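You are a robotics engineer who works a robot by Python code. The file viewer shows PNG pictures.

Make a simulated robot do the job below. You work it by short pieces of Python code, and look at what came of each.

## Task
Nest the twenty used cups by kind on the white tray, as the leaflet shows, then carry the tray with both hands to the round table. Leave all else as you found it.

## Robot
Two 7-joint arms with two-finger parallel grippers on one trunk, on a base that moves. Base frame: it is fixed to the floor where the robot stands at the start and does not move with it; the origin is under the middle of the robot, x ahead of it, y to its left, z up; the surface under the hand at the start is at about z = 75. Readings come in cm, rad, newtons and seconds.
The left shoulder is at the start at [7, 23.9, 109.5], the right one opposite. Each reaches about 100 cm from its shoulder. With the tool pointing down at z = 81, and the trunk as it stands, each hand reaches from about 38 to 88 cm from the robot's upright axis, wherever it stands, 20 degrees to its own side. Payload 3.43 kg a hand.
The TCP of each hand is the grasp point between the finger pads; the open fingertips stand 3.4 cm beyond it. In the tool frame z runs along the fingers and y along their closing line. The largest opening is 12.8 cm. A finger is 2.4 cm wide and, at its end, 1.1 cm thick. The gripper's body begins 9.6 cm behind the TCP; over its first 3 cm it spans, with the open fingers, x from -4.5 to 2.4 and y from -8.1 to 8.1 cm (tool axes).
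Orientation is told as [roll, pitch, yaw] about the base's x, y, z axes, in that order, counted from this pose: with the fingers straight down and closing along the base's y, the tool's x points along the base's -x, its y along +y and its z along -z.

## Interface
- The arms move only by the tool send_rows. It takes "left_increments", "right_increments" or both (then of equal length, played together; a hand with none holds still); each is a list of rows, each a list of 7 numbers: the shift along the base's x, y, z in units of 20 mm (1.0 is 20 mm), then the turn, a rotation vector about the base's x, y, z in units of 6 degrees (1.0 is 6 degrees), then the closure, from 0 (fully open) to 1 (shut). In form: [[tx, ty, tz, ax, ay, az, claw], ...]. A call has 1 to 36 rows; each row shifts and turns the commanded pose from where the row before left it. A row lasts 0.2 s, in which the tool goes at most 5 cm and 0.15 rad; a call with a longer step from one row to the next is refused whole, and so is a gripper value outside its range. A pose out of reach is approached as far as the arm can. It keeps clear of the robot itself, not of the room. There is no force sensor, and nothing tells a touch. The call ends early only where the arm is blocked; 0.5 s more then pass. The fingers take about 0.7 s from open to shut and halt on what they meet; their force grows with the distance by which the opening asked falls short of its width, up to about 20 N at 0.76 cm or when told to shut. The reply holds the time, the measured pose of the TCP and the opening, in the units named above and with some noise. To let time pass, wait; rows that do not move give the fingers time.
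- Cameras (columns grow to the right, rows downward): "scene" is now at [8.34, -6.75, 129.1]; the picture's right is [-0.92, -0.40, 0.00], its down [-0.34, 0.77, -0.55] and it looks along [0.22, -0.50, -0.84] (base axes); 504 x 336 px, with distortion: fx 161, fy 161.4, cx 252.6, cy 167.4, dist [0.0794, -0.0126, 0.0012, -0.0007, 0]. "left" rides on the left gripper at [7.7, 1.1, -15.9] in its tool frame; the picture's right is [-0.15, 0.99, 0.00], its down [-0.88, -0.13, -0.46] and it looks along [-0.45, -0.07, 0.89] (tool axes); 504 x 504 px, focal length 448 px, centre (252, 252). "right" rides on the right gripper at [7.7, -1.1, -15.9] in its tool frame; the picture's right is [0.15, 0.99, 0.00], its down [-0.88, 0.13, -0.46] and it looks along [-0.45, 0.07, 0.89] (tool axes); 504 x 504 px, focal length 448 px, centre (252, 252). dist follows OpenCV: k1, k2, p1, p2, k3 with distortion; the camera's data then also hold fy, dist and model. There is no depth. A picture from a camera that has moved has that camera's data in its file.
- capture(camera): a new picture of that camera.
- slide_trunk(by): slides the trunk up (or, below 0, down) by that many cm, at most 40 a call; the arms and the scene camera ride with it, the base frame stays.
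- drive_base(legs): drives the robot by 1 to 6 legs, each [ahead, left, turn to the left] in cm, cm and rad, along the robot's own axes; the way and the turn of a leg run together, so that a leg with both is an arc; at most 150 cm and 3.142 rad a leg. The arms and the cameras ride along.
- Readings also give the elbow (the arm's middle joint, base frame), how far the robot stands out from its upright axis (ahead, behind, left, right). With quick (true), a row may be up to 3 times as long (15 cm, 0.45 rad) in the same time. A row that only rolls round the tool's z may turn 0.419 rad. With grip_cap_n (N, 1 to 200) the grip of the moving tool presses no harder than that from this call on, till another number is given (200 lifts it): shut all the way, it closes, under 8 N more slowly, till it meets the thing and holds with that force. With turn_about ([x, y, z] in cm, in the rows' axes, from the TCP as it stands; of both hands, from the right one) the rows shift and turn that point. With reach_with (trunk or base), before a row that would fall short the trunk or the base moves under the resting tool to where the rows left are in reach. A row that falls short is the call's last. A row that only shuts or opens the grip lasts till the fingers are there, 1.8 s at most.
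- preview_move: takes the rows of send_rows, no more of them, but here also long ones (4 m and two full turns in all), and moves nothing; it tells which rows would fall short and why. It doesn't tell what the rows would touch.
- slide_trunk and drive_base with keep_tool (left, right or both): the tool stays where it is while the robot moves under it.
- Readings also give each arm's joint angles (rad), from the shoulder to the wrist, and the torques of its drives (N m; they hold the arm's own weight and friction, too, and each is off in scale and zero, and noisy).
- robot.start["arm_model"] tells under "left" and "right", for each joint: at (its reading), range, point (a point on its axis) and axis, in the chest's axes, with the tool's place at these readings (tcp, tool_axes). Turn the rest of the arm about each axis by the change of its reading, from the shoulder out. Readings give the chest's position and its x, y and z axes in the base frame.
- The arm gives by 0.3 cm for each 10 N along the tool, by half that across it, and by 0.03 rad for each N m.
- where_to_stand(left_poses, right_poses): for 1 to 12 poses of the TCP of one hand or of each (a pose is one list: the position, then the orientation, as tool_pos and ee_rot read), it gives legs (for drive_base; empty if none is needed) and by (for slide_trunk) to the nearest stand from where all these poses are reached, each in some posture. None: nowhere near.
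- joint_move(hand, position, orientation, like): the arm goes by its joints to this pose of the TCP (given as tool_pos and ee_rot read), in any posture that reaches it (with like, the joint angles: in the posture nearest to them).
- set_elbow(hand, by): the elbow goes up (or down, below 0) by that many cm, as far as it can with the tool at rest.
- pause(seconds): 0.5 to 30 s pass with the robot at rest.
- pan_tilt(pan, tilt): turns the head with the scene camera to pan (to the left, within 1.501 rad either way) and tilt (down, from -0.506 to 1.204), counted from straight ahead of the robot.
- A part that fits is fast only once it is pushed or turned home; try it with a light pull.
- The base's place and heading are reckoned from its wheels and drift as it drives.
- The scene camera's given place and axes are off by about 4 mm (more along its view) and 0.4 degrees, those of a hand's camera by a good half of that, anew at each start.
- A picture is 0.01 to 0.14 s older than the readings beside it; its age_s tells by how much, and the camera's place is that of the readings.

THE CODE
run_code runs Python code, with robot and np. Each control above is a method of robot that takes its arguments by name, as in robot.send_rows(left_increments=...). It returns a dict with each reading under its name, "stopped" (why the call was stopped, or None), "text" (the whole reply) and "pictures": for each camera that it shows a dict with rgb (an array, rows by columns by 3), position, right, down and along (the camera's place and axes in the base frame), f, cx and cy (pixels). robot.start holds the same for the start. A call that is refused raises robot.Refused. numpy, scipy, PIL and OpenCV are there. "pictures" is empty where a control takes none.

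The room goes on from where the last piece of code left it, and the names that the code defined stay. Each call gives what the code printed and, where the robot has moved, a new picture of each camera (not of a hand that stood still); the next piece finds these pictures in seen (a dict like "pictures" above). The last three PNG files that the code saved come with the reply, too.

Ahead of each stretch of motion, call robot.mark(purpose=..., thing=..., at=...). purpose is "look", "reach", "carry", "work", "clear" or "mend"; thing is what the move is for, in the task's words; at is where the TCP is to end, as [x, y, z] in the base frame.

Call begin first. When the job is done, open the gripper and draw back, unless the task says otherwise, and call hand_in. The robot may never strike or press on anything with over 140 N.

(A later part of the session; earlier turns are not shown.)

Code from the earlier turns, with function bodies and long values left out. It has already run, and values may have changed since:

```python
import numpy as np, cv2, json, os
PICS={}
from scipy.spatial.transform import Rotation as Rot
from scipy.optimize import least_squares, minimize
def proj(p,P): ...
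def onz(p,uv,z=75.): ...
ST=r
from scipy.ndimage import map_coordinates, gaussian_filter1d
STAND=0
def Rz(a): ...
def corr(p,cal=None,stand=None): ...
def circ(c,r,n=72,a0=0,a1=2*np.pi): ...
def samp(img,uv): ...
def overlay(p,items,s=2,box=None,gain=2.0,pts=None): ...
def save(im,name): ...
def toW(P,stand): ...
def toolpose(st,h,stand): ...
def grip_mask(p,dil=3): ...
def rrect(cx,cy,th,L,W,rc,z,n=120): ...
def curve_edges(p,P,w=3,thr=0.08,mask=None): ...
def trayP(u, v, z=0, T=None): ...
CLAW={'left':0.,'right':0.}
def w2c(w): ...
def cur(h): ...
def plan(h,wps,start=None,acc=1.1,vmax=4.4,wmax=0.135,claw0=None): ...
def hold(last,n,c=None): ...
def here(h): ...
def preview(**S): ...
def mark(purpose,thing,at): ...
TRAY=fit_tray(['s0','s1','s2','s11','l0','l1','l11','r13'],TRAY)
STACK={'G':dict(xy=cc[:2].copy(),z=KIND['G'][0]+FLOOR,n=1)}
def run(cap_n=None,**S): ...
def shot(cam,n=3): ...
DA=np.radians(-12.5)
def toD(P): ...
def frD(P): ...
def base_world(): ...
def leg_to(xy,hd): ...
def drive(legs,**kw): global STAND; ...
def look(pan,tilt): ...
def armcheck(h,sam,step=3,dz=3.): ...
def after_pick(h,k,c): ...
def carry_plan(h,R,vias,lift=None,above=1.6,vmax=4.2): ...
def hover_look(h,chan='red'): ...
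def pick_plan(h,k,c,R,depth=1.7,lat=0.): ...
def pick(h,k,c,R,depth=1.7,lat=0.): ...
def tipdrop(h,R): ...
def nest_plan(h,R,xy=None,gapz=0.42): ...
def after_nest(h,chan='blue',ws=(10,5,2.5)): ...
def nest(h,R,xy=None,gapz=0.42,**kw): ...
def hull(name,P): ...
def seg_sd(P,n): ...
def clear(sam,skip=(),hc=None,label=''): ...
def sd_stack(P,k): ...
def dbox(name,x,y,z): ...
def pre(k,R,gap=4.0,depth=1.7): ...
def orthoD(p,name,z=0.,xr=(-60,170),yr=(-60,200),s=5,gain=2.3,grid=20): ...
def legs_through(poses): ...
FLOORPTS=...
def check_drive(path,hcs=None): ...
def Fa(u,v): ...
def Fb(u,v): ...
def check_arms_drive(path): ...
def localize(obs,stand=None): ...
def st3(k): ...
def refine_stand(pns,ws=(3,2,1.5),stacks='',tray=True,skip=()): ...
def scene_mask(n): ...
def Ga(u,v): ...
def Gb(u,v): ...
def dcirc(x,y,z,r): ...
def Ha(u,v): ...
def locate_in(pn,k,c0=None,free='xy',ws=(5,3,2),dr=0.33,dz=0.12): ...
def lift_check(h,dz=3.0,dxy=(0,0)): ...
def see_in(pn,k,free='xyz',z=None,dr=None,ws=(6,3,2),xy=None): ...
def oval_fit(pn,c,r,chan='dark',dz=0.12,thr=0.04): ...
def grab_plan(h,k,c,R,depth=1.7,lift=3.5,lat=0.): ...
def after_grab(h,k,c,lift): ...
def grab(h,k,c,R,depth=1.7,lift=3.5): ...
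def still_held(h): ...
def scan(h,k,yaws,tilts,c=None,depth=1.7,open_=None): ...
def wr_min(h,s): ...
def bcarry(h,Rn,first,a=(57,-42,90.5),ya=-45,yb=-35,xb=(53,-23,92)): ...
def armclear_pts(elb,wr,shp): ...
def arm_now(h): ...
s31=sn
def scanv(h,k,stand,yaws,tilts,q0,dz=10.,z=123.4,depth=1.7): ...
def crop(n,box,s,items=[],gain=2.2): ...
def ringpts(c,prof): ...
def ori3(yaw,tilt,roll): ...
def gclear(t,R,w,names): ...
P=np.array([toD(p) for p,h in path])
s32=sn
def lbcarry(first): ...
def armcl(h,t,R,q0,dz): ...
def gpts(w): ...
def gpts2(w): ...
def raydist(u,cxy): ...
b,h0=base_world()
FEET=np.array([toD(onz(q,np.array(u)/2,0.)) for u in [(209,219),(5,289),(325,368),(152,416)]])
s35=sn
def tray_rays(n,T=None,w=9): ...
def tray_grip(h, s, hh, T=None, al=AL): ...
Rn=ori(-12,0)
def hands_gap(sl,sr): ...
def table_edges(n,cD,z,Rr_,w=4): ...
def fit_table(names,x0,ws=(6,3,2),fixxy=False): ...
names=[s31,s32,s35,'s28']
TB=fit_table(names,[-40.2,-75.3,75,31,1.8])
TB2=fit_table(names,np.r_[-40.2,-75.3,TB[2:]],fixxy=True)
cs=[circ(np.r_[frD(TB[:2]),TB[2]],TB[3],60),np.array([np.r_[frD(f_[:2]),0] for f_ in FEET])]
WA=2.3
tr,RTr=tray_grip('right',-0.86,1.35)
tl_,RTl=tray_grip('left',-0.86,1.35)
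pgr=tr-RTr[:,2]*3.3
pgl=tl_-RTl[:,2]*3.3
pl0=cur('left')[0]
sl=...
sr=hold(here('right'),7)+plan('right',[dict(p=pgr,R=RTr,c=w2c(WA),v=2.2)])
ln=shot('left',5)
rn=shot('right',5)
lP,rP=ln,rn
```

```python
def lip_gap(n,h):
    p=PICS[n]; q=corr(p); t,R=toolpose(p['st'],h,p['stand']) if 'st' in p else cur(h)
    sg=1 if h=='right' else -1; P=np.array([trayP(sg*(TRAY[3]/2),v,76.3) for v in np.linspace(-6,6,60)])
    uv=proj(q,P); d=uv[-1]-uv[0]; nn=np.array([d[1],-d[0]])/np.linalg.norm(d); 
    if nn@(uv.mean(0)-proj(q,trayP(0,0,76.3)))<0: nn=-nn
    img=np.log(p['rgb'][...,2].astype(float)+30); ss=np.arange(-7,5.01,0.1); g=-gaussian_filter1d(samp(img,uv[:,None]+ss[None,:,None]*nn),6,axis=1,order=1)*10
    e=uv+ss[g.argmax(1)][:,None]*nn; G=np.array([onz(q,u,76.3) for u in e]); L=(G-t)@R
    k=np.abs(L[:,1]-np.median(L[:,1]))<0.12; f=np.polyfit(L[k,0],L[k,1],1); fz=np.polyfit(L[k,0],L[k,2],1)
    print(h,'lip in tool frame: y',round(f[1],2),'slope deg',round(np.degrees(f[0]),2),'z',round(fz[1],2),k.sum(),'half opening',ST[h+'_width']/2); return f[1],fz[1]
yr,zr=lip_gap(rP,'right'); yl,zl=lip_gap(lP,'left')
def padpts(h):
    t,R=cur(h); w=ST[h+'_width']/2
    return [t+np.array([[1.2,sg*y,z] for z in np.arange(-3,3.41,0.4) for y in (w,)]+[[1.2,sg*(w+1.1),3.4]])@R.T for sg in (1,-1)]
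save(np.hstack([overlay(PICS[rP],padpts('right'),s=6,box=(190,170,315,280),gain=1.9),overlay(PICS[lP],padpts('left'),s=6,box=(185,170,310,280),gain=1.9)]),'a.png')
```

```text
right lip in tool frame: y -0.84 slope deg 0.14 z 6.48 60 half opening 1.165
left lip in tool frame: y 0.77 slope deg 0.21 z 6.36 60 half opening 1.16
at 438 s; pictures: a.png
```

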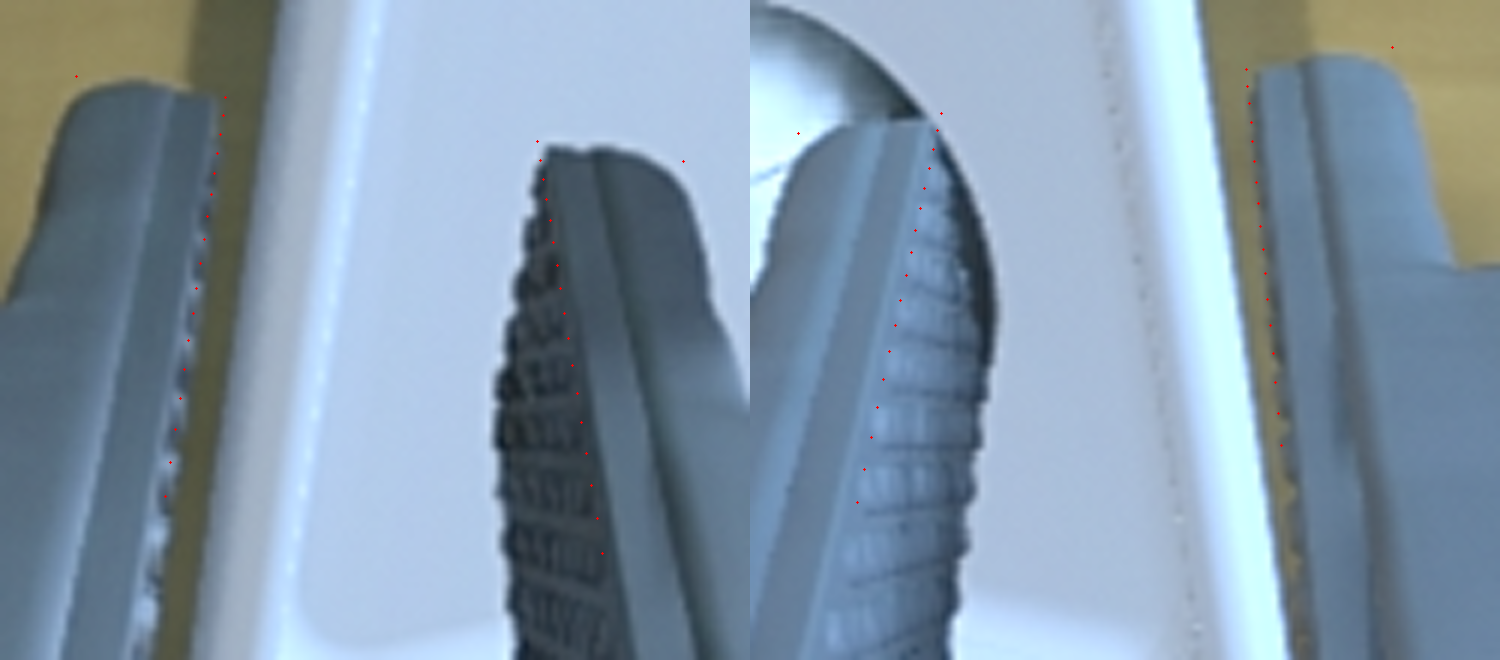

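```python
tr,_=tray_grip('right',-0.70,1.37); tl_,_=tray_grip('left',-0.68,1.37)
sr=plan('right',[dict(p=tr-RTr[:,2]*1.6,R=RTr,v=1.2,r=0),dict(p=tr,R=RTr,v=0.6)]); sl=plan('left',[dict(p=tl_-RTl[:,2]*1.6,R=RTl,v=1.2,r=0),dict(p=tl_,R=RTl,v=0.6)])
clear(sl,label='l'); clear(sr,label='r')
mark('reach','the white tray',tl_); run(left=sl,right=sr)
ln=shot('left',5); rn=shot('right',5); lQ,rQ=ln,rn
yr,zr=lip_gap(rn,'right'); yl,zl=lip_gap(ln,'left')
def tipinfo(h):
    t,R=cur(h); w=ST[h+'_width']/2; sg=1 if h=='right' else -1; e=t+R@np.array([0,-sg*w,3.4]); L=(e-[TRAY[0],TRAY[1],0])@Rz(TRAY[2]); return np.round([abs(L[1])-TRAY[3]/2,e[2]-75.2],2)
print(tipinfo('right'),tipinfo('left'))
save(np.hstack([overlay(PICS[rn],padpts('right'),s=4,box=(160,120,345,320),gain=1.9),overlay(PICS[ln],padpts('left'),s=4,box=(155,120,340,320),gain=1.9)]),'a.png')
```

```text
clearance l [('desk', 0.1), ('sW', 1.0), ('sB', 6.3), ('sP', 10.7), ('sG', 15.6)]
clearance r [('desk', 0.1), ('sG', 1.7), ('sP', 4.7), ('sB', 10.0), ('sW', 13.6)]
preview 6 rows: every row is in reach
left t 439.7 pos [56.86 14.18 79.36] err [-0.05 -0.04  0.01] [ 0.004  0.002 -0.004] w 2.32 q [ 1.18  0.89 -1.75  1.93  1.51 -0.69  0.94] elb [ 50.  57. 112.]
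right t 439.7 pos [ 50.31 -12.99  79.36] err [ 0.   -0.02  0.01] [0.001 0.001 0.001] w 2.33 q [ 1.13  0.85 -1.66  1.89 -1.6   0.75 -2.27] elb [ 15. -46. 110.]
right lip in tool frame: y -0.71 slope deg 0.1 z 3.24 60 half opening 1.165
left lip in tool frame: y 0.82 slope deg -0.08 z 3.16 60 half opening 1.16
[0.28 0.71] [0.23 0.71]
at 440 s; pictures: scene, right, left, a.png
```

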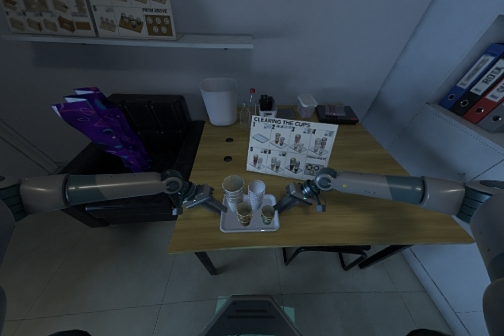

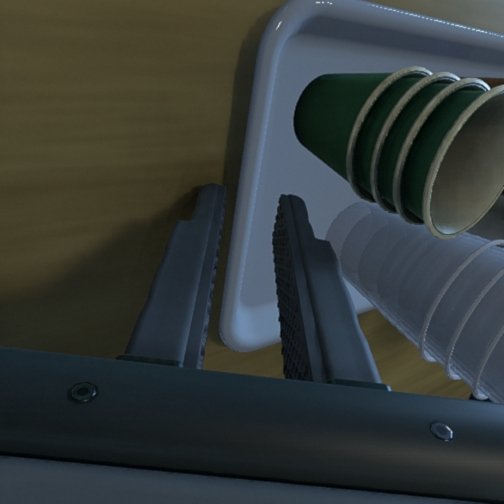

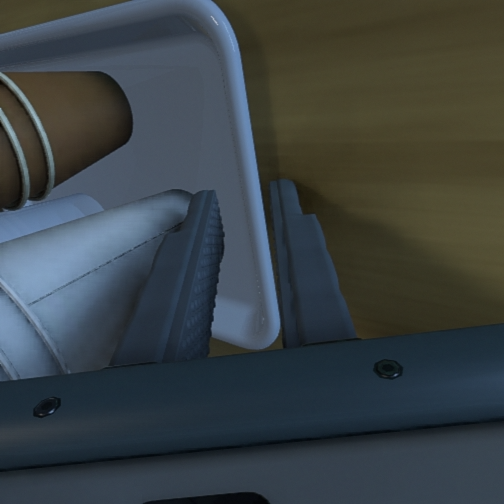

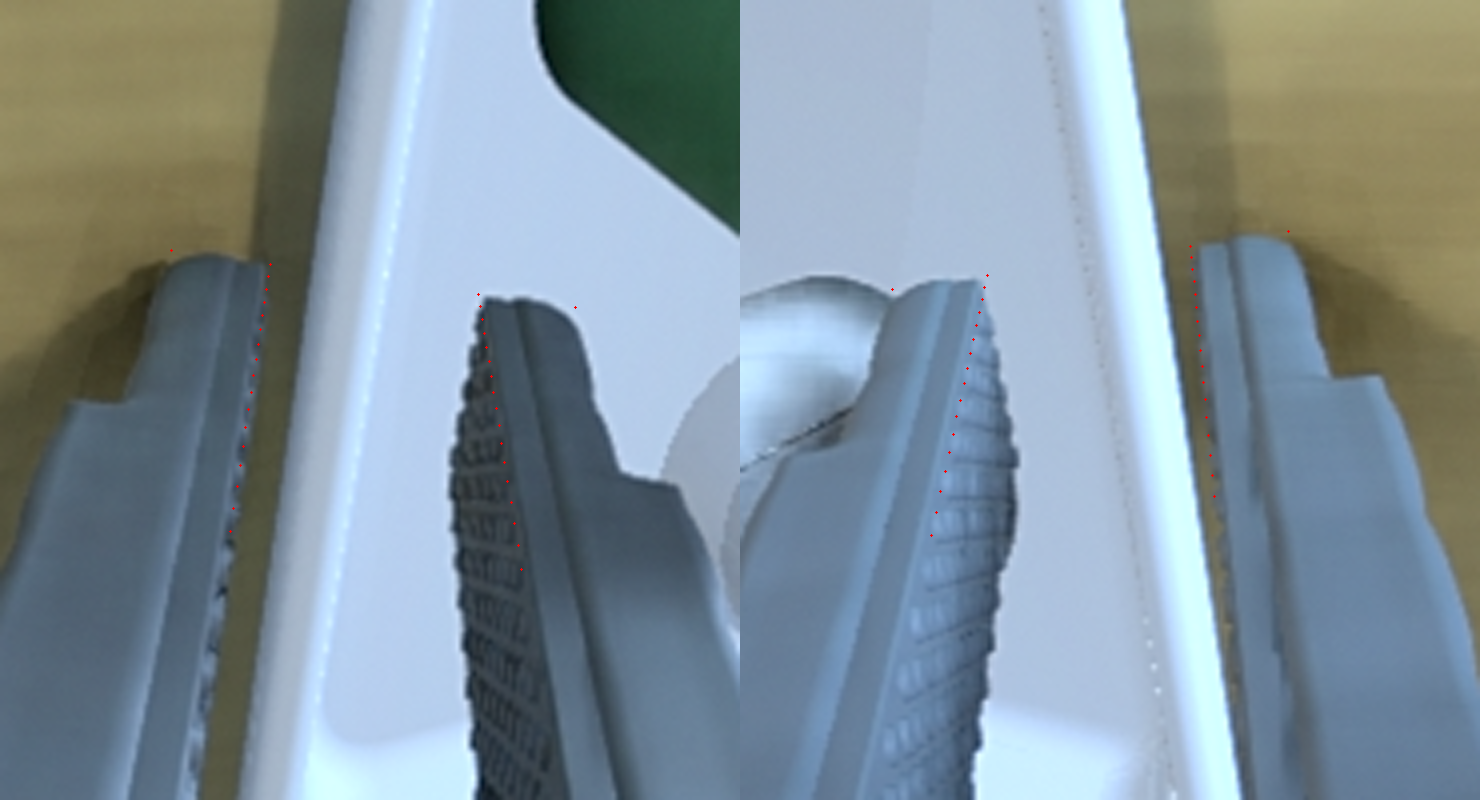

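```python
def close_rows(h,inw,dz=0.53):
    p,R=cur(h); R=RTr if h=='right' else RTl; sg=1 if h=='right' else -1; d=(trayP(-sg*inw,0)-trayP(0,0))+[0,0,-dz]
    return [(p+d*f,R,c) for f,c in ((0.27,w2c(2.3)),(0.55,w2c(1.95)),(0.82,w2c(1.6)),(1.0,w2c(1.25)),(1.0,w2c(0.85)),(1.0,1.0),(1.0,1.0))]
sr=close_rows('right',0.12); sl=close_rows('left',0.02)
mark('reach','the white tray',sl[-1][0]); run(cap_n=200,left=sl,right=sr)
ln=shot('left',5); rn=shot('right',5); lG,rG=ln,rn
print(ST['left_width'],ST['right_width'],tipinfo('right'),tipinfo('left'))
save(np.hstack([overlay(PICS[rn],[rrect(*TRAY)],s=2,box=(124,0,504,400),gain=1.7),overlay(PICS[ln],[rrect(*TRAY)],s=2,box=(0,0,380,400),gain=1.7)]),'a.png')
save(np.hstack([overlay(PICS[rn],[],s=6,box=(190,150,315,290),gain=1.9),overlay(PICS[ln],[],s=6,box=(185,150,310,290),gain=1.9)]),'b.png')
print({k:v for k,v in ST.items() if 'torq' in k})
```

```text
preview 7 rows: every row is in reach
left t 441.7 pos [56.84 14.26 78.77] err [-0.02  0.1  -0.06] [ 0.001 -0.002  0.002] w 0.82 q [ 1.17  0.89 -1.75  1.93  1.49 -0.67  0.95] elb [ 50.  57. 112.]
right t 441.7 pos [ 50.39 -12.92  78.94] err [ 0.05 -0.04  0.1 ] [0.    0.    0.002] w 0.79 q [ 1.12  0.85 -1.66  1.88 -1.61  0.75 -2.27] elb [ 15. -46. 110.]
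0.82 0.79 [-0.45  0.72] [-0.32  0.55]
{'left_joint torques': [21.23, 3.79, 8.65, 3.49, 0.25, 0.79, 0.12], 'right_joint torques': [20.27, 3.24, 10.05, 3.44, 0.48, -0.63, 0.07]}
at 442 s; pictures: scene, right, left, a.png, b.png
```

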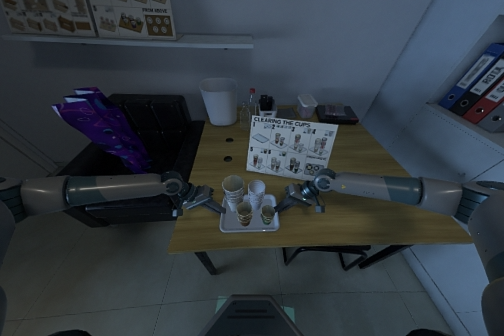

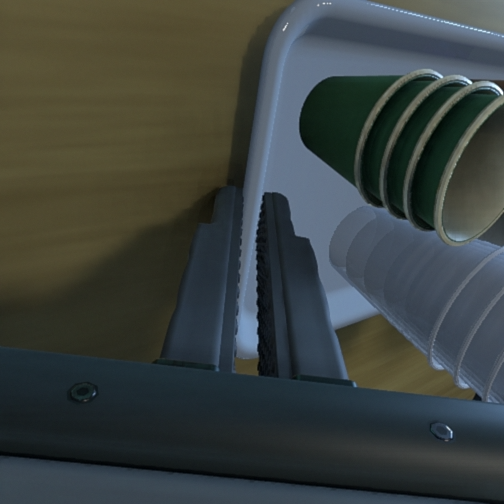

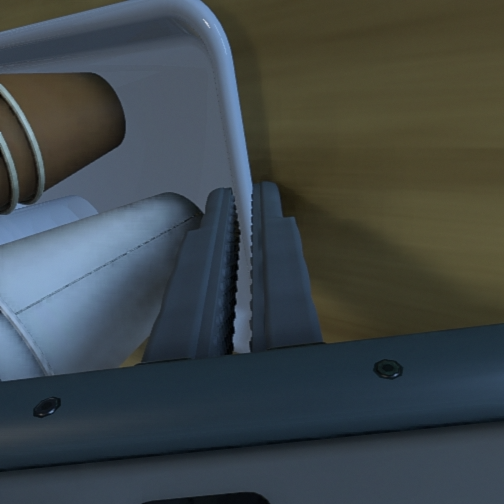

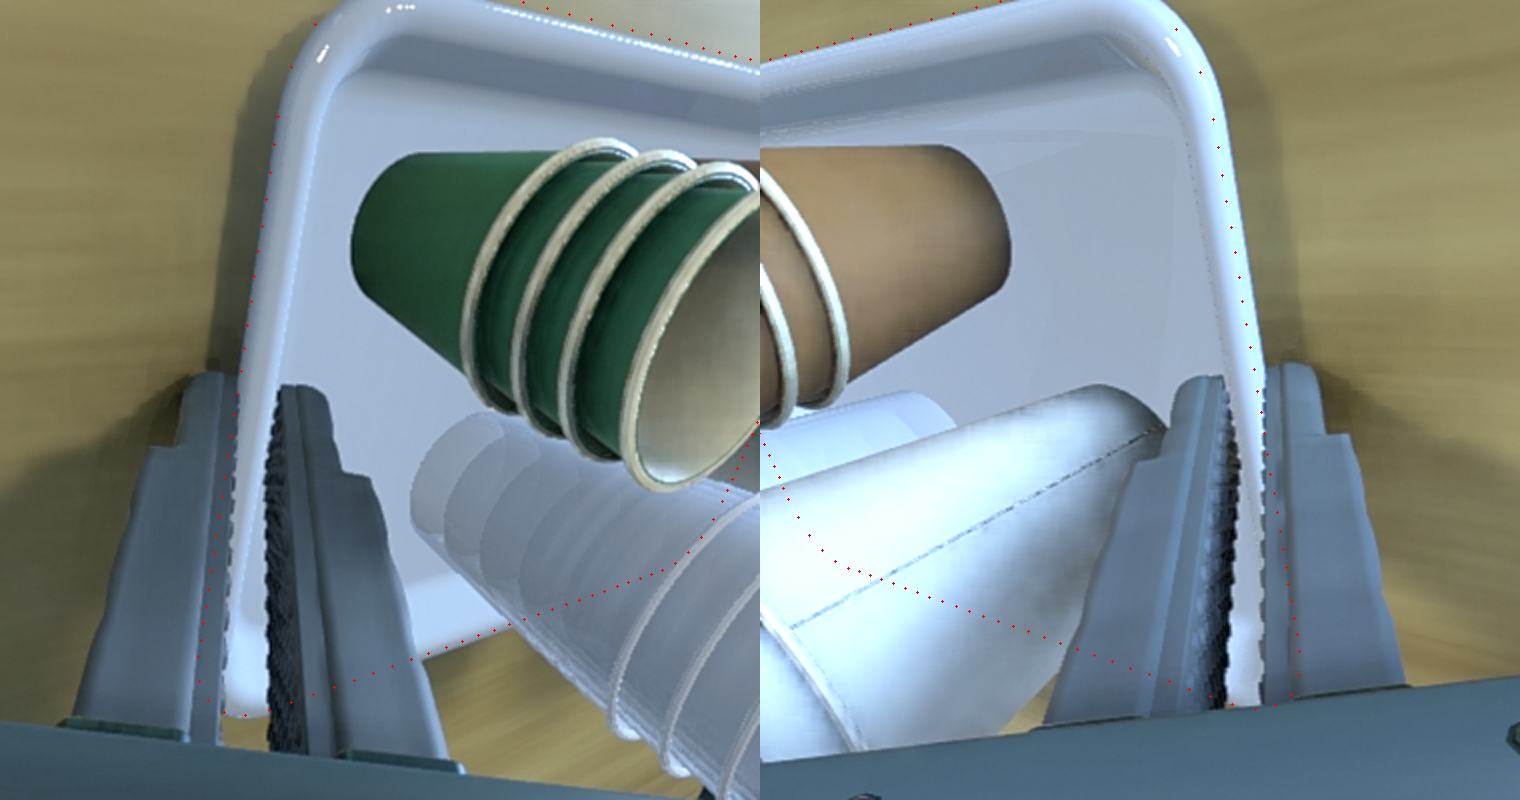

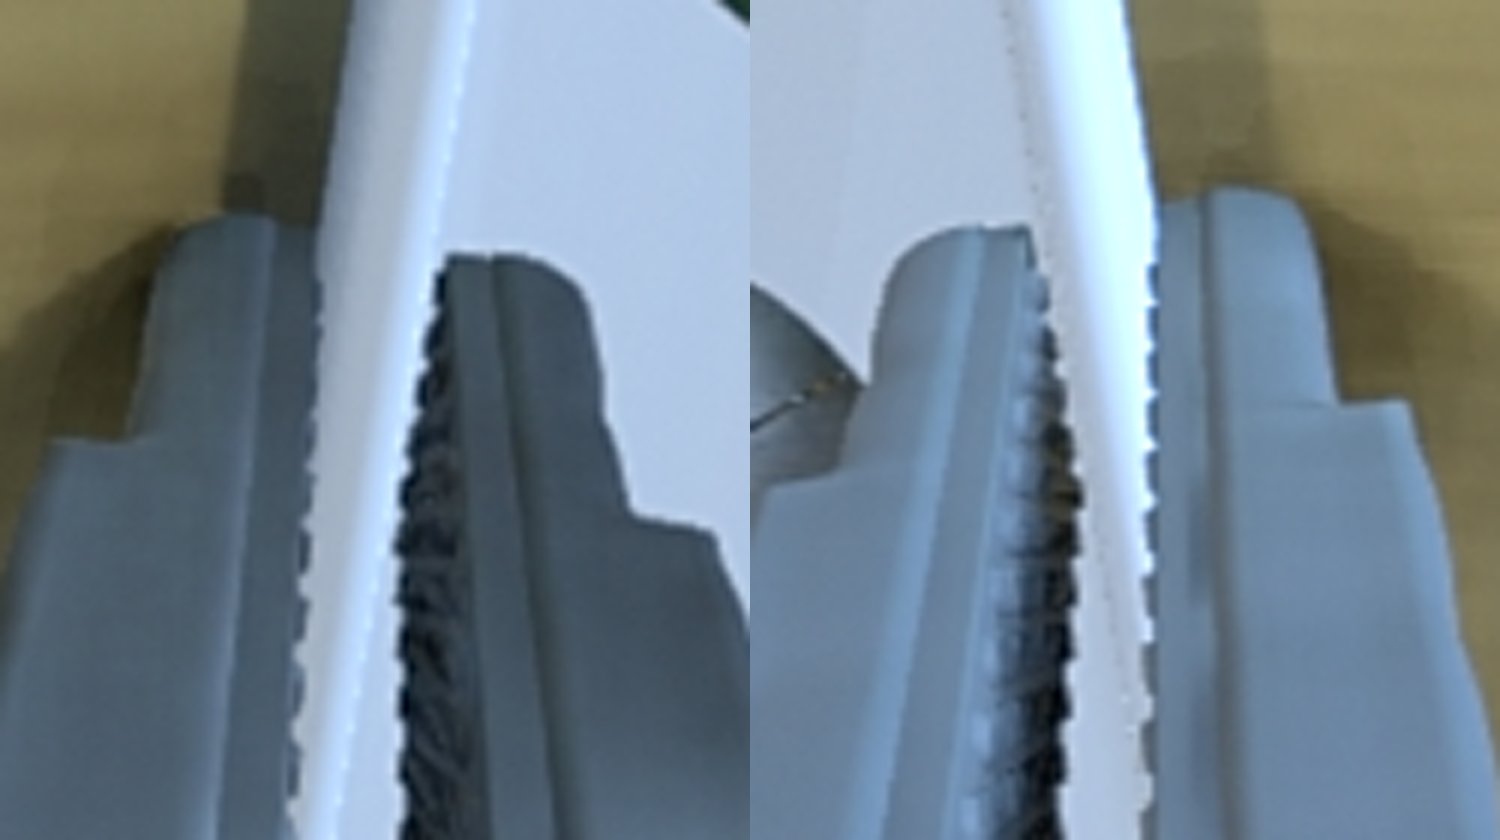

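```python
sG_=shot('scene',5)
def tray_pts(x,n=240):
    # x: centre (3, lip level), rotation vector about the tray's own axes (roll about its depth axis, pitch about its long axis, yaw)
    P=rrect(0,0,0,TRAY[3]+0.1,TRAY[4]+0.05,TRAY[5],0,n=n); return P@(Rz(TRAY[2])@Rot.from_rotvec(x[3:6]).as_matrix()).T+x[:3]
def fit_tray(names,x0,ws=(16,10,6,3,2),verbose=True):
    x=np.array(x0,float)
    for w in ws:
        obs=[]
        for n in names:
            p=PICS[n]; P=tray_pts(x); sc=p['cam']=='scene'; q=corr(p)
            i,e,nn=curve_edges(p,P,max(1.5,w/4) if sc else w,thr=0.1,mask=scene_mask(n) if sc else grip_mask(p,4))
            img=p['rgb'].astype(float); d=2 if sc else 4
            o=np.stack([samp(img[...,k],e+d*nn) for k in range(3)],-1); ins=np.stack([samp(img[...,k],e-d*nn) for k in range(3)],-1)
            g=(o[:,0]>1.15*o[:,2])&(ins[:,2]>1.1*ins[:,0]); obs.append((q,i[g],e[g],nn[g],1 if sc else 2))
        def f(y):
            P=tray_pts(y); return np.r_[np.concatenate([(((proj(q,P[i])-e)*nn).sum(1)+0.4)/k for q,i,e,nn,k in obs]),0.01*(y-x)]
        s_=least_squares(f,x,loss='cauchy',f_scale=max(0.5,w/8)); x=s_.x
    if verbose: print('tray',np.round(x[:3],2),'roll,pitch,yaw deg',np.round(np.degrees(x[3:6]),2),[len(o[1]) for o in obs],round(np.median(np.abs(s_.fun)),2))
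    return x
X0=np.r_[TRAY[0],TRAY[1],76.4,0,0,0]
Xq=fit_tray([lQ,rQ],X0,ws=(6,3,2))
Xg=fit_tray([lG,rG],X0+[0,0,0.3,0,-0.04,0]); Xg2=fit_tray([lG,rG,sG_],Xg,ws=(6,3,2))
save(np.hstack([overlay(PICS[rG],[tray_pts(Xg)],s=2,box=(124,0,504,400),gain=1.7),overlay(PICS[lG],[tray_pts(Xg)],s=2,box=(0,0,380,400),gain=1.7)]),'a.png')
save(np.hstack([overlay(PICS['s36'],[],s=8,box=(205,165,295,245),gain=1.9),overlay(PICS[sG_],[],s=8,box=(205,165,295,245),gain=1.9)]),'b.png')
```

```text
tray [53.44  0.8  76.34] roll,pitch,yaw deg [0.52 0.03 0.06] [70, 79] 0.1
tray [53.5   0.81 76.38] roll,pitch,yaw deg [ 0.07 -0.55  0.38] [51, 41] 0.13
tray [53.5   0.84 76.38] roll,pitch,yaw deg [ 0.25 -0.57  0.31] [51, 41, 127] 0.1
at 442 s; pictures: a.png, b.png
```

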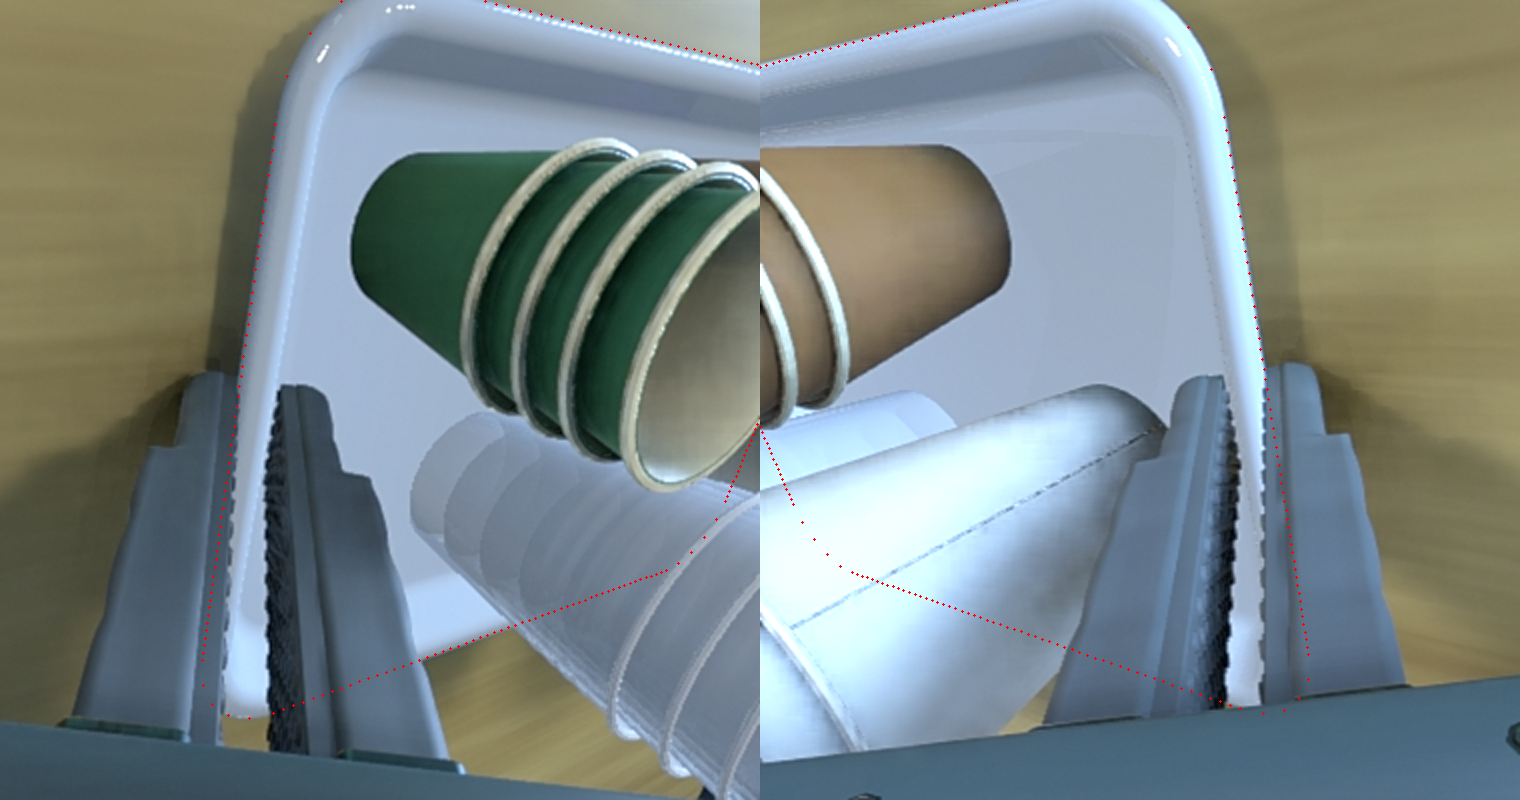

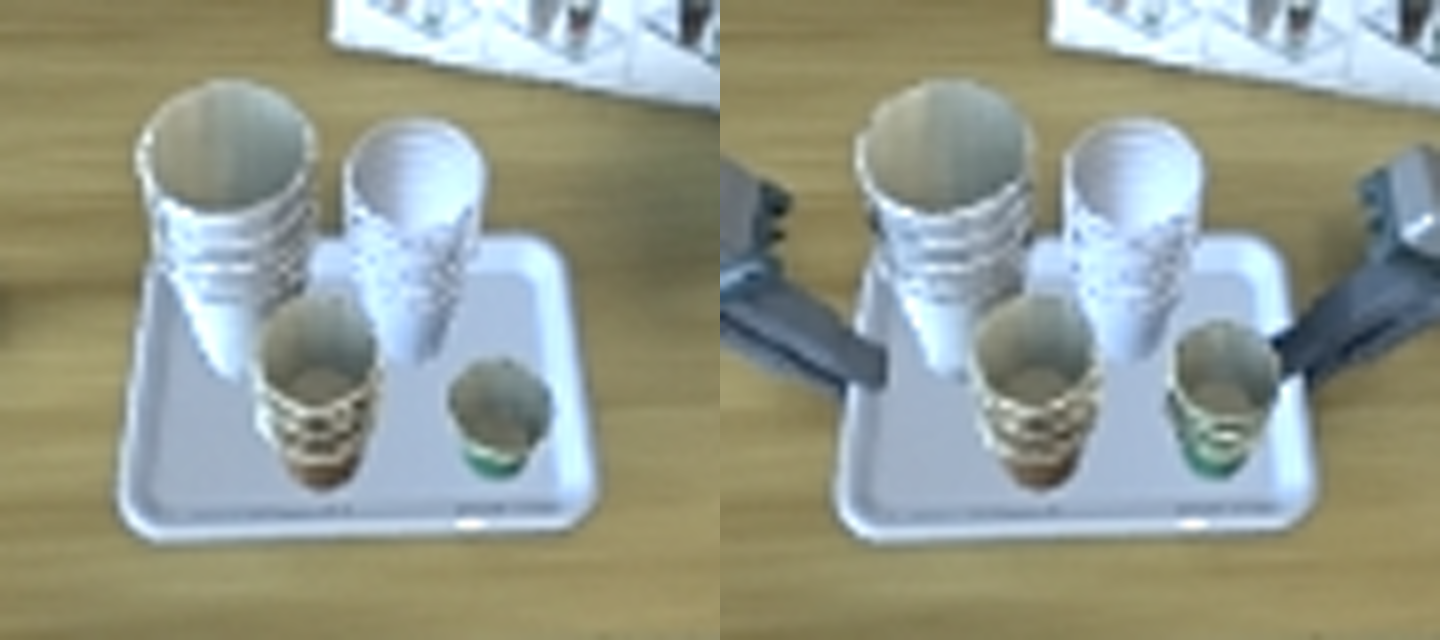

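```python
def both(wps_off,vmax=2.0,acc=0.5):
    pl,Rl=cur('left'); pr,Rr_=cur('right')
    s=plan('left',[dict(w,p=pl+np.array(w['p'],float)) for w in wps_off],start=(pl,Rl,1.0),vmax=vmax,acc=acc)
    return dict(left=[(p,Rl,1.0) for p,R,c in s],right=[(p-pl+pr,Rr_,1.0) for p,R,c in s])
S_=both([dict(p=[0,0,2.0])],vmax=0.6,acc=0.25)
mark('carry','the white tray',S_['left'][-1][0]); run(**S_)
ln=shot('left',4); rn=shot('right',4); sn=shot('scene',4)
X1=fit_tray([ln,rn,sn],Xg2+[0,0,2,0,0,0],ws=(10,6,3,2))
save(np.hstack([overlay(PICS[rn],[tray_pts(X1)],s=2,box=(124,0,504,400),gain=1.7),overlay(PICS[ln],[tray_pts(X1)],s=2,box=(0,0,380,400),gain=1.7)]),'a.png')
print({k:v for k,v in ST.items() if 'torq' in k})
```

```text
preview 6 rows: every row is in reach
left t 443.4 pos [56.88 14.16 80.8 ] err [ 0.04 -0.1   0.02] [ 0.001  0.002 -0.   ] w 0.82 q [ 1.2   0.9  -1.75  1.96  1.5  -0.7   0.97] elb [ 50.  58. 113.]
right t 443.4 pos [ 50.32 -12.96  80.83] err [-0.07 -0.04 -0.1 ] [-0.    -0.    -0.001] w 0.79 q [ 1.14  0.86 -1.65  1.92 -1.6   0.77 -2.25] elb [ 15. -46. 111.]
tray [53.51  0.75 78.32] roll,pitch,yaw deg [ 0.54 -0.02 -0.02] [51, 44, 124] 0.1
{'left_joint torques': [22.54, 2.6, 8.66, 2.67, 0.55, 1.02, 0.09], 'right_joint torques': [19.91, 3.3, 10.28, 2.97, 0.53, -0.67, 0.09]}
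at 443 s; pictures: scene, right, left, a.png
```

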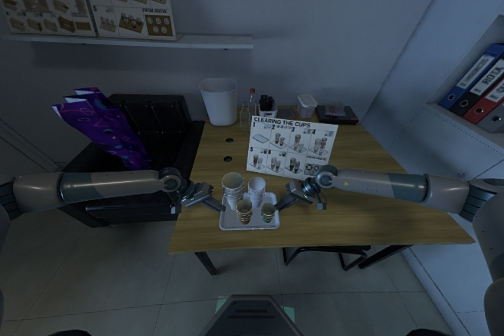

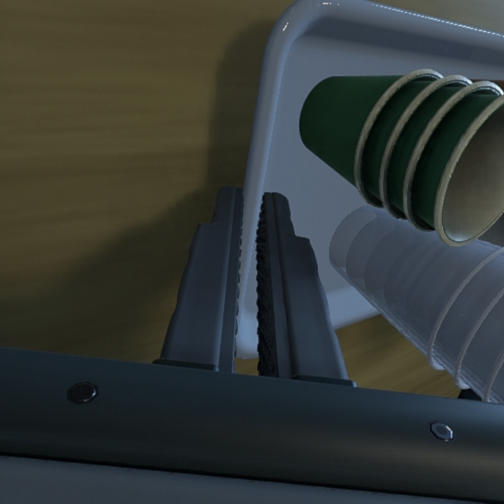

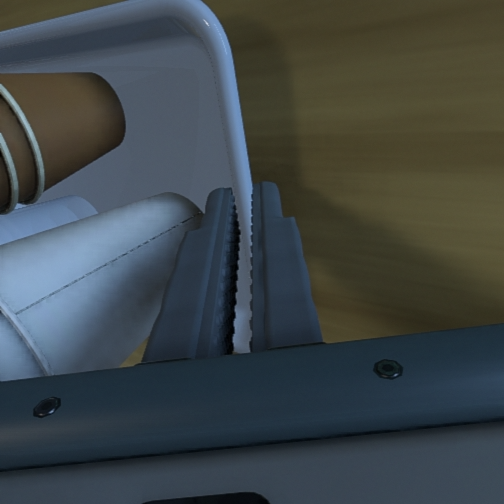

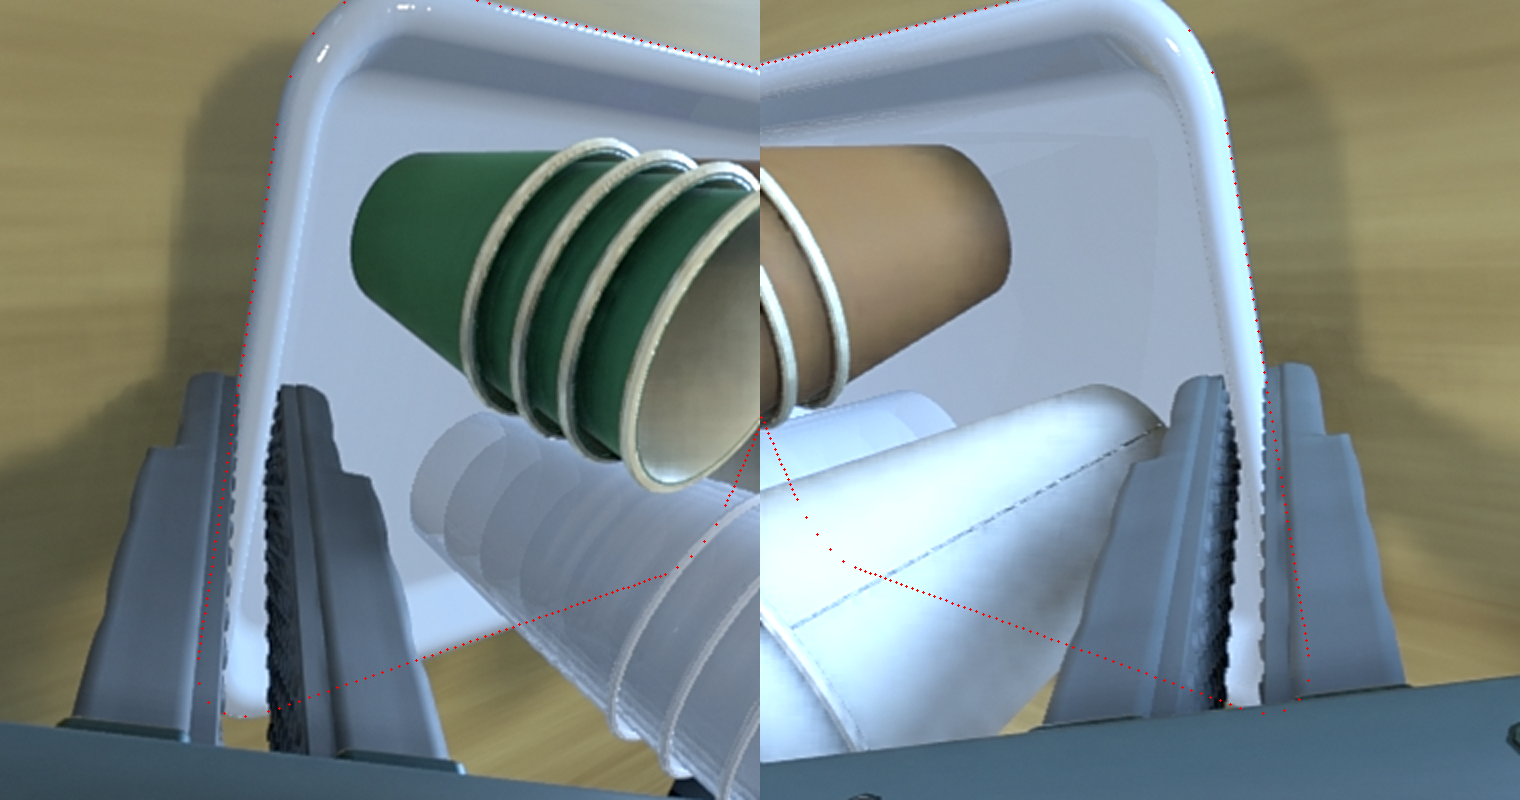

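```python
S_=both([dict(p=[0,0,8.0])],vmax=1.6,acc=0.35)
mark('carry','the white tray',S_['left'][-1][0]); run(**S_)
ln=shot('left',4); rn=shot('right',4); sn=shot('scene',4); lC,rC=ln,rn
X2=fit_tray([ln,rn,sn],X1+[0,0,8,0,0,0],ws=(10,6,3,2))
FLOORPTS['round']=[tuple(f_) for f_ in FEET]
TC=np.array([-40.5,-76.0]); psi=-100.; st=TC-61*np.array([np.cos(np.radians(psi)),np.sin(np.radians(psi))]); print(st)
legs,path=legs_through([(st[0],st[1],psi)]); print(np.round(legs,2)); check_arms_drive(path)
P=np.array([toD(p) for p,h in path]); print({k:round(float(np.linalg.norm(P[:,None]-np.array(v)[None],axis=2).min()-30.5),1) for k,v in FLOORPTS.items()})
b,h0=base_world(); rel=(X2[:2]-b)@Rz(h0)[:2,:2]; print('tray ahead',rel,ST['stands out'])
for p,hd in path[::5]+path[-1:]: print(np.round(toD(p),1),round(np.degrees(hd-DA)),'tray',np.round(toD(p+Rz(hd)[:2,:2]@rel),1))
for h in ('left','right'):
    e=toW(ST[h+'_elbow'],STAND); er=(e[:2]-b)@Rz(h0)[:2,:2]; E_=np.array([toD(p+Rz(hd)[:2,:2]@er) for p,hd in path]); print(h,np.round(er),round(e[2]),np.round(E_.min(0)),np.round(E_.max(0)))
```

```text
preview 10 rows: every row is in reach
left t 445.9 pos [56.98 14.1  88.79] err [ 0.1  -0.07 -0.01] [ 0.001 -0.003 -0.002] w 0.82 q [ 1.32  0.95 -1.7   2.07  1.58 -0.8   1.04] elb [ 50.  59. 117.]
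right t 445.9 pos [ 50.42 -12.95  88.88] err [0.1  0.   0.04] [-0.003  0.002 -0.003] w 0.79 q [ 1.26  0.9  -1.61  2.03 -1.54  0.87 -2.16] elb [ 14. -48. 115.]
tray [53.6   0.75 86.36] roll,pitch,yaw deg [ 0.44  0.06 -0.12] [51, 36, 129] 0.2
[-29.90746116 -15.92672707]
[[  3.86 -48.72  -1.7 ]]
arm left [('displaylegs', 19.7), ('leaflet', 25.1), ('desk', 27.7)]
arm right [('leaflet', 27.3), ('desk', 27.9), ('armchair', 58.3)]
Traceback (most recent call last):
  File "code174", line 8, in <module>
    P=np.array([toD(p) for p,h in path]); print({k:round(float(np.linalg.norm(P[:,None]-np.array(v)[None],axis=2).min()-30.5),1) for k,v in FLOORPTS.items()})
                                                                              ~~~~~~~~~^~~~~~~~~~~~~~~~~~
ValueError: operands could not be broadcast together with shapes (40,1,2) (1,4,3)
at 446 s; pictures: scene, right, left
```

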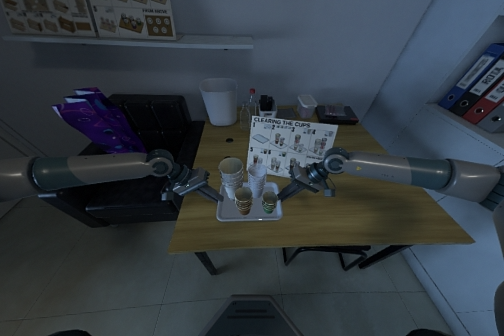

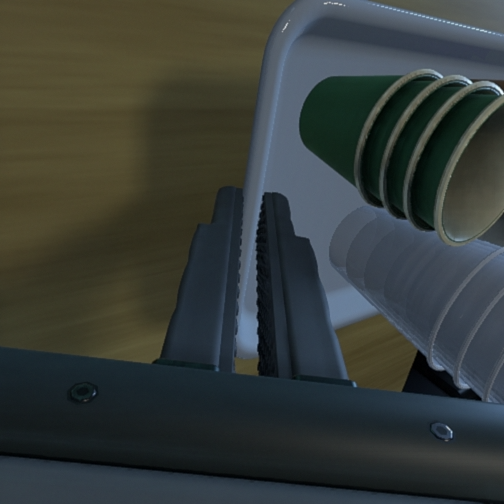

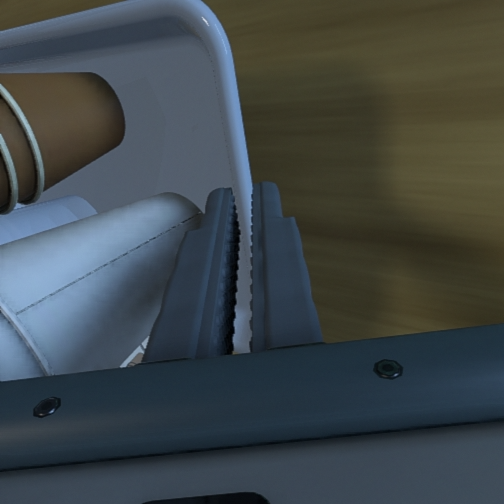

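```python
FLOORPTS['round']=[tuple(f_[:2]) for f_ in FEET]
P=np.array([toD(p) for p,h in path]); print({k:round(float(np.linalg.norm(P[:,None]-np.array(v)[None],axis=2).min()-30.5),1) for k,v in FLOORPTS.items()})
b,h0=base_world(); rel=(X2[:2]-b)@Rz(h0)[:2,:2]; print('tray ahead',rel,ST['stands out'])
for p,hd in path[::5]+path[-1:]: print(np.round(toD(p),1),round(np.degrees(hd-DA)),'tray',np.round(toD(p+Rz(hd)[:2,:2]@rel),1))
for h in ('left','right'):
    e=toW(ST[h+'_elbow'],STAND); er=(e[:2]-b)@Rz(h0)[:2,:2]; E_=np.array([toD(p+Rz(hd)[:2,:2]@er) for p,hd in path]); print(h,np.round(er),round(e[2]),np.round(E_.min(0)),np.round(E_.max(0)))
cs=[circ(np.r_[path[i][0],0],30.5,60) for i in (10,25,39)]
save(overlay(PICS[s35],cs,s=3,gain=1.8),'a.png')
```

```text
{'leg': 19.0, 'legR': 50.6, 'armchair': 52.0, 'chair': 19.9, 'rack': 63.3, 'round': 9.3}
tray ahead [50.55699179  1.10824732] [57.3, 29.9, 64.2, 62.6]
[ 1.6 12.4] -5 tray [52.1  9. ]
[0.9 6.4] -17 tray [49.5 -7.6]
[-1.1  0.6] -29 tray [ 43.5 -23.3]
[-4.2 -4.6] -42 tray [ 34.3 -37.4]
[-8.4 -9.1] -54 tray [ 22.4 -49.2]
[-13.4 -12.6] -66 tray [  8.2 -58.3]
[-19.  -14.9] -78 tray [ -7.5 -64.1]
[-25. -16.] -90 tray [-24.2 -66.5]
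[-29.9 -15.9] -100 tray [-37.6 -65.9]
left [34. 57.] 117 [ 20. -59.] [59. 66.]
right [ 35. -55.] 115 [-90. -70.] [ 31. -41.]
at 446 s; pictures: a.png
```

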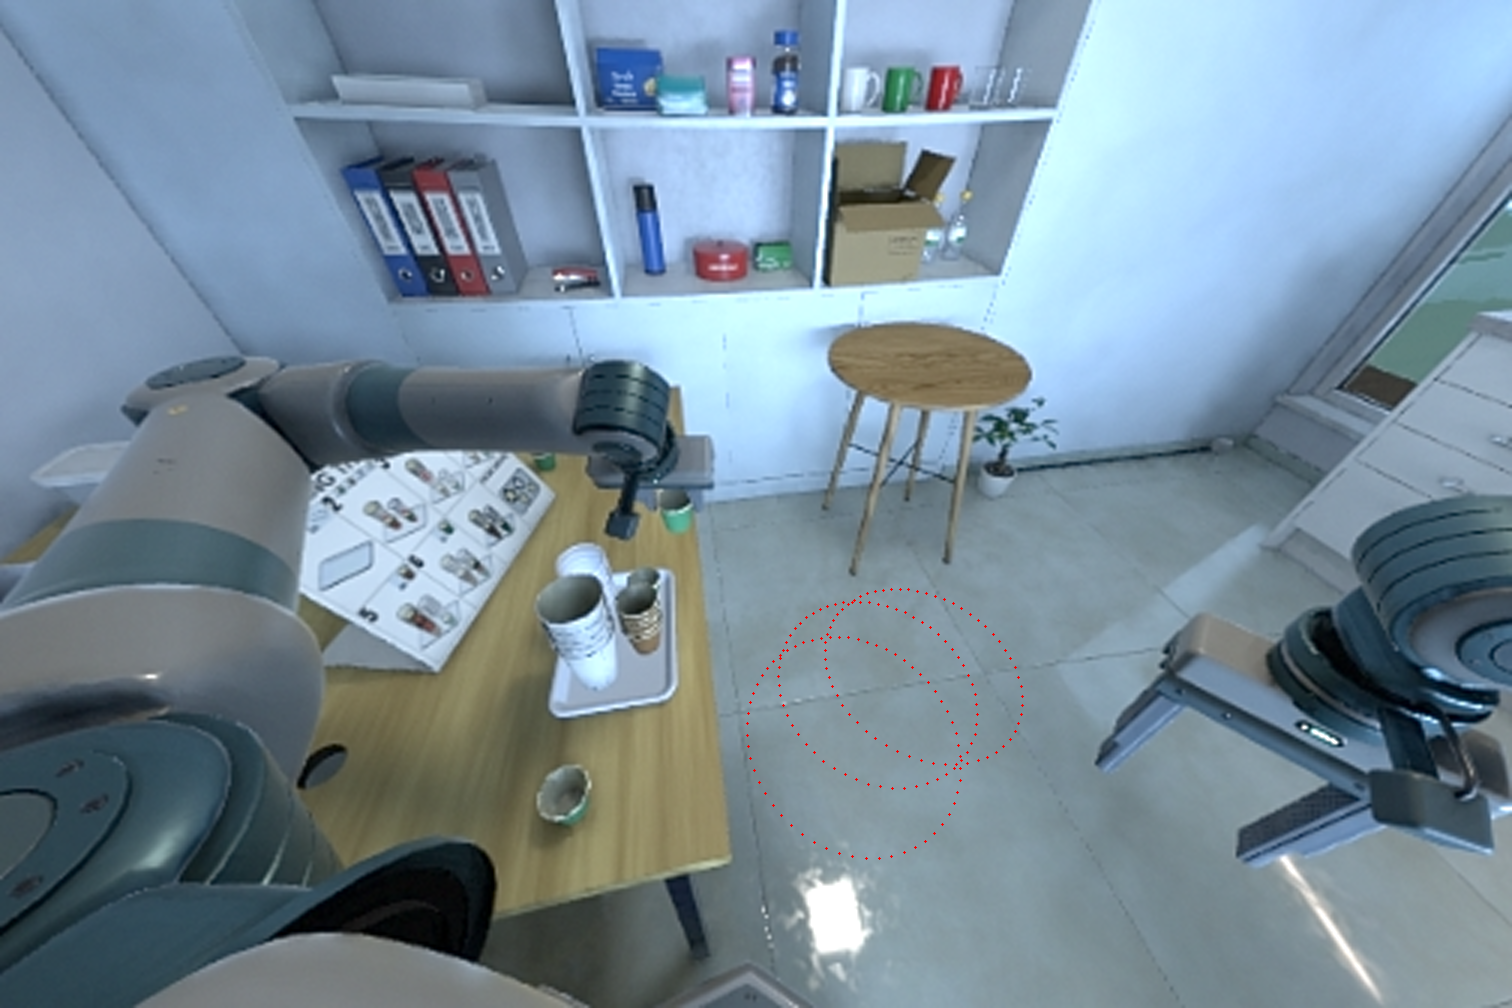

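```python
b,h0=base_world(); TREL=dict(c=np.r_[(X2[:2]-b)@Rz(h0)[:2,:2],X2[2]],yaw=TRAY[2]-h0)
mark('carry','the white tray',np.r_[frD(TC),88]); r=drive(legs)
ln=shot('left',4); rn=shot('right',4); sn=shot('scene',5); lT1,rT1,sT1=ln,rn,sn
print(ST['left_width'],ST['right_width'])
cs=[circ(np.r_[frD(TB2[:2]),TB2[2]],TB2[3],90),np.array([np.r_[frD(f_[:2]),0] for f_ in FEET])]
save(overlay(PICS[sn],cs,s=3,gain=1.8),'a.png')
```

```text
t 450.5 stopped None base D [-29.5 -15.8] psi -101.0 odo [-38.3, -3.14, -2.052] stands out [57.3, 29.9, 64.3, 62.5]
0.82 0.79
at 451 s; pictures: scene, right, left, a.png
```

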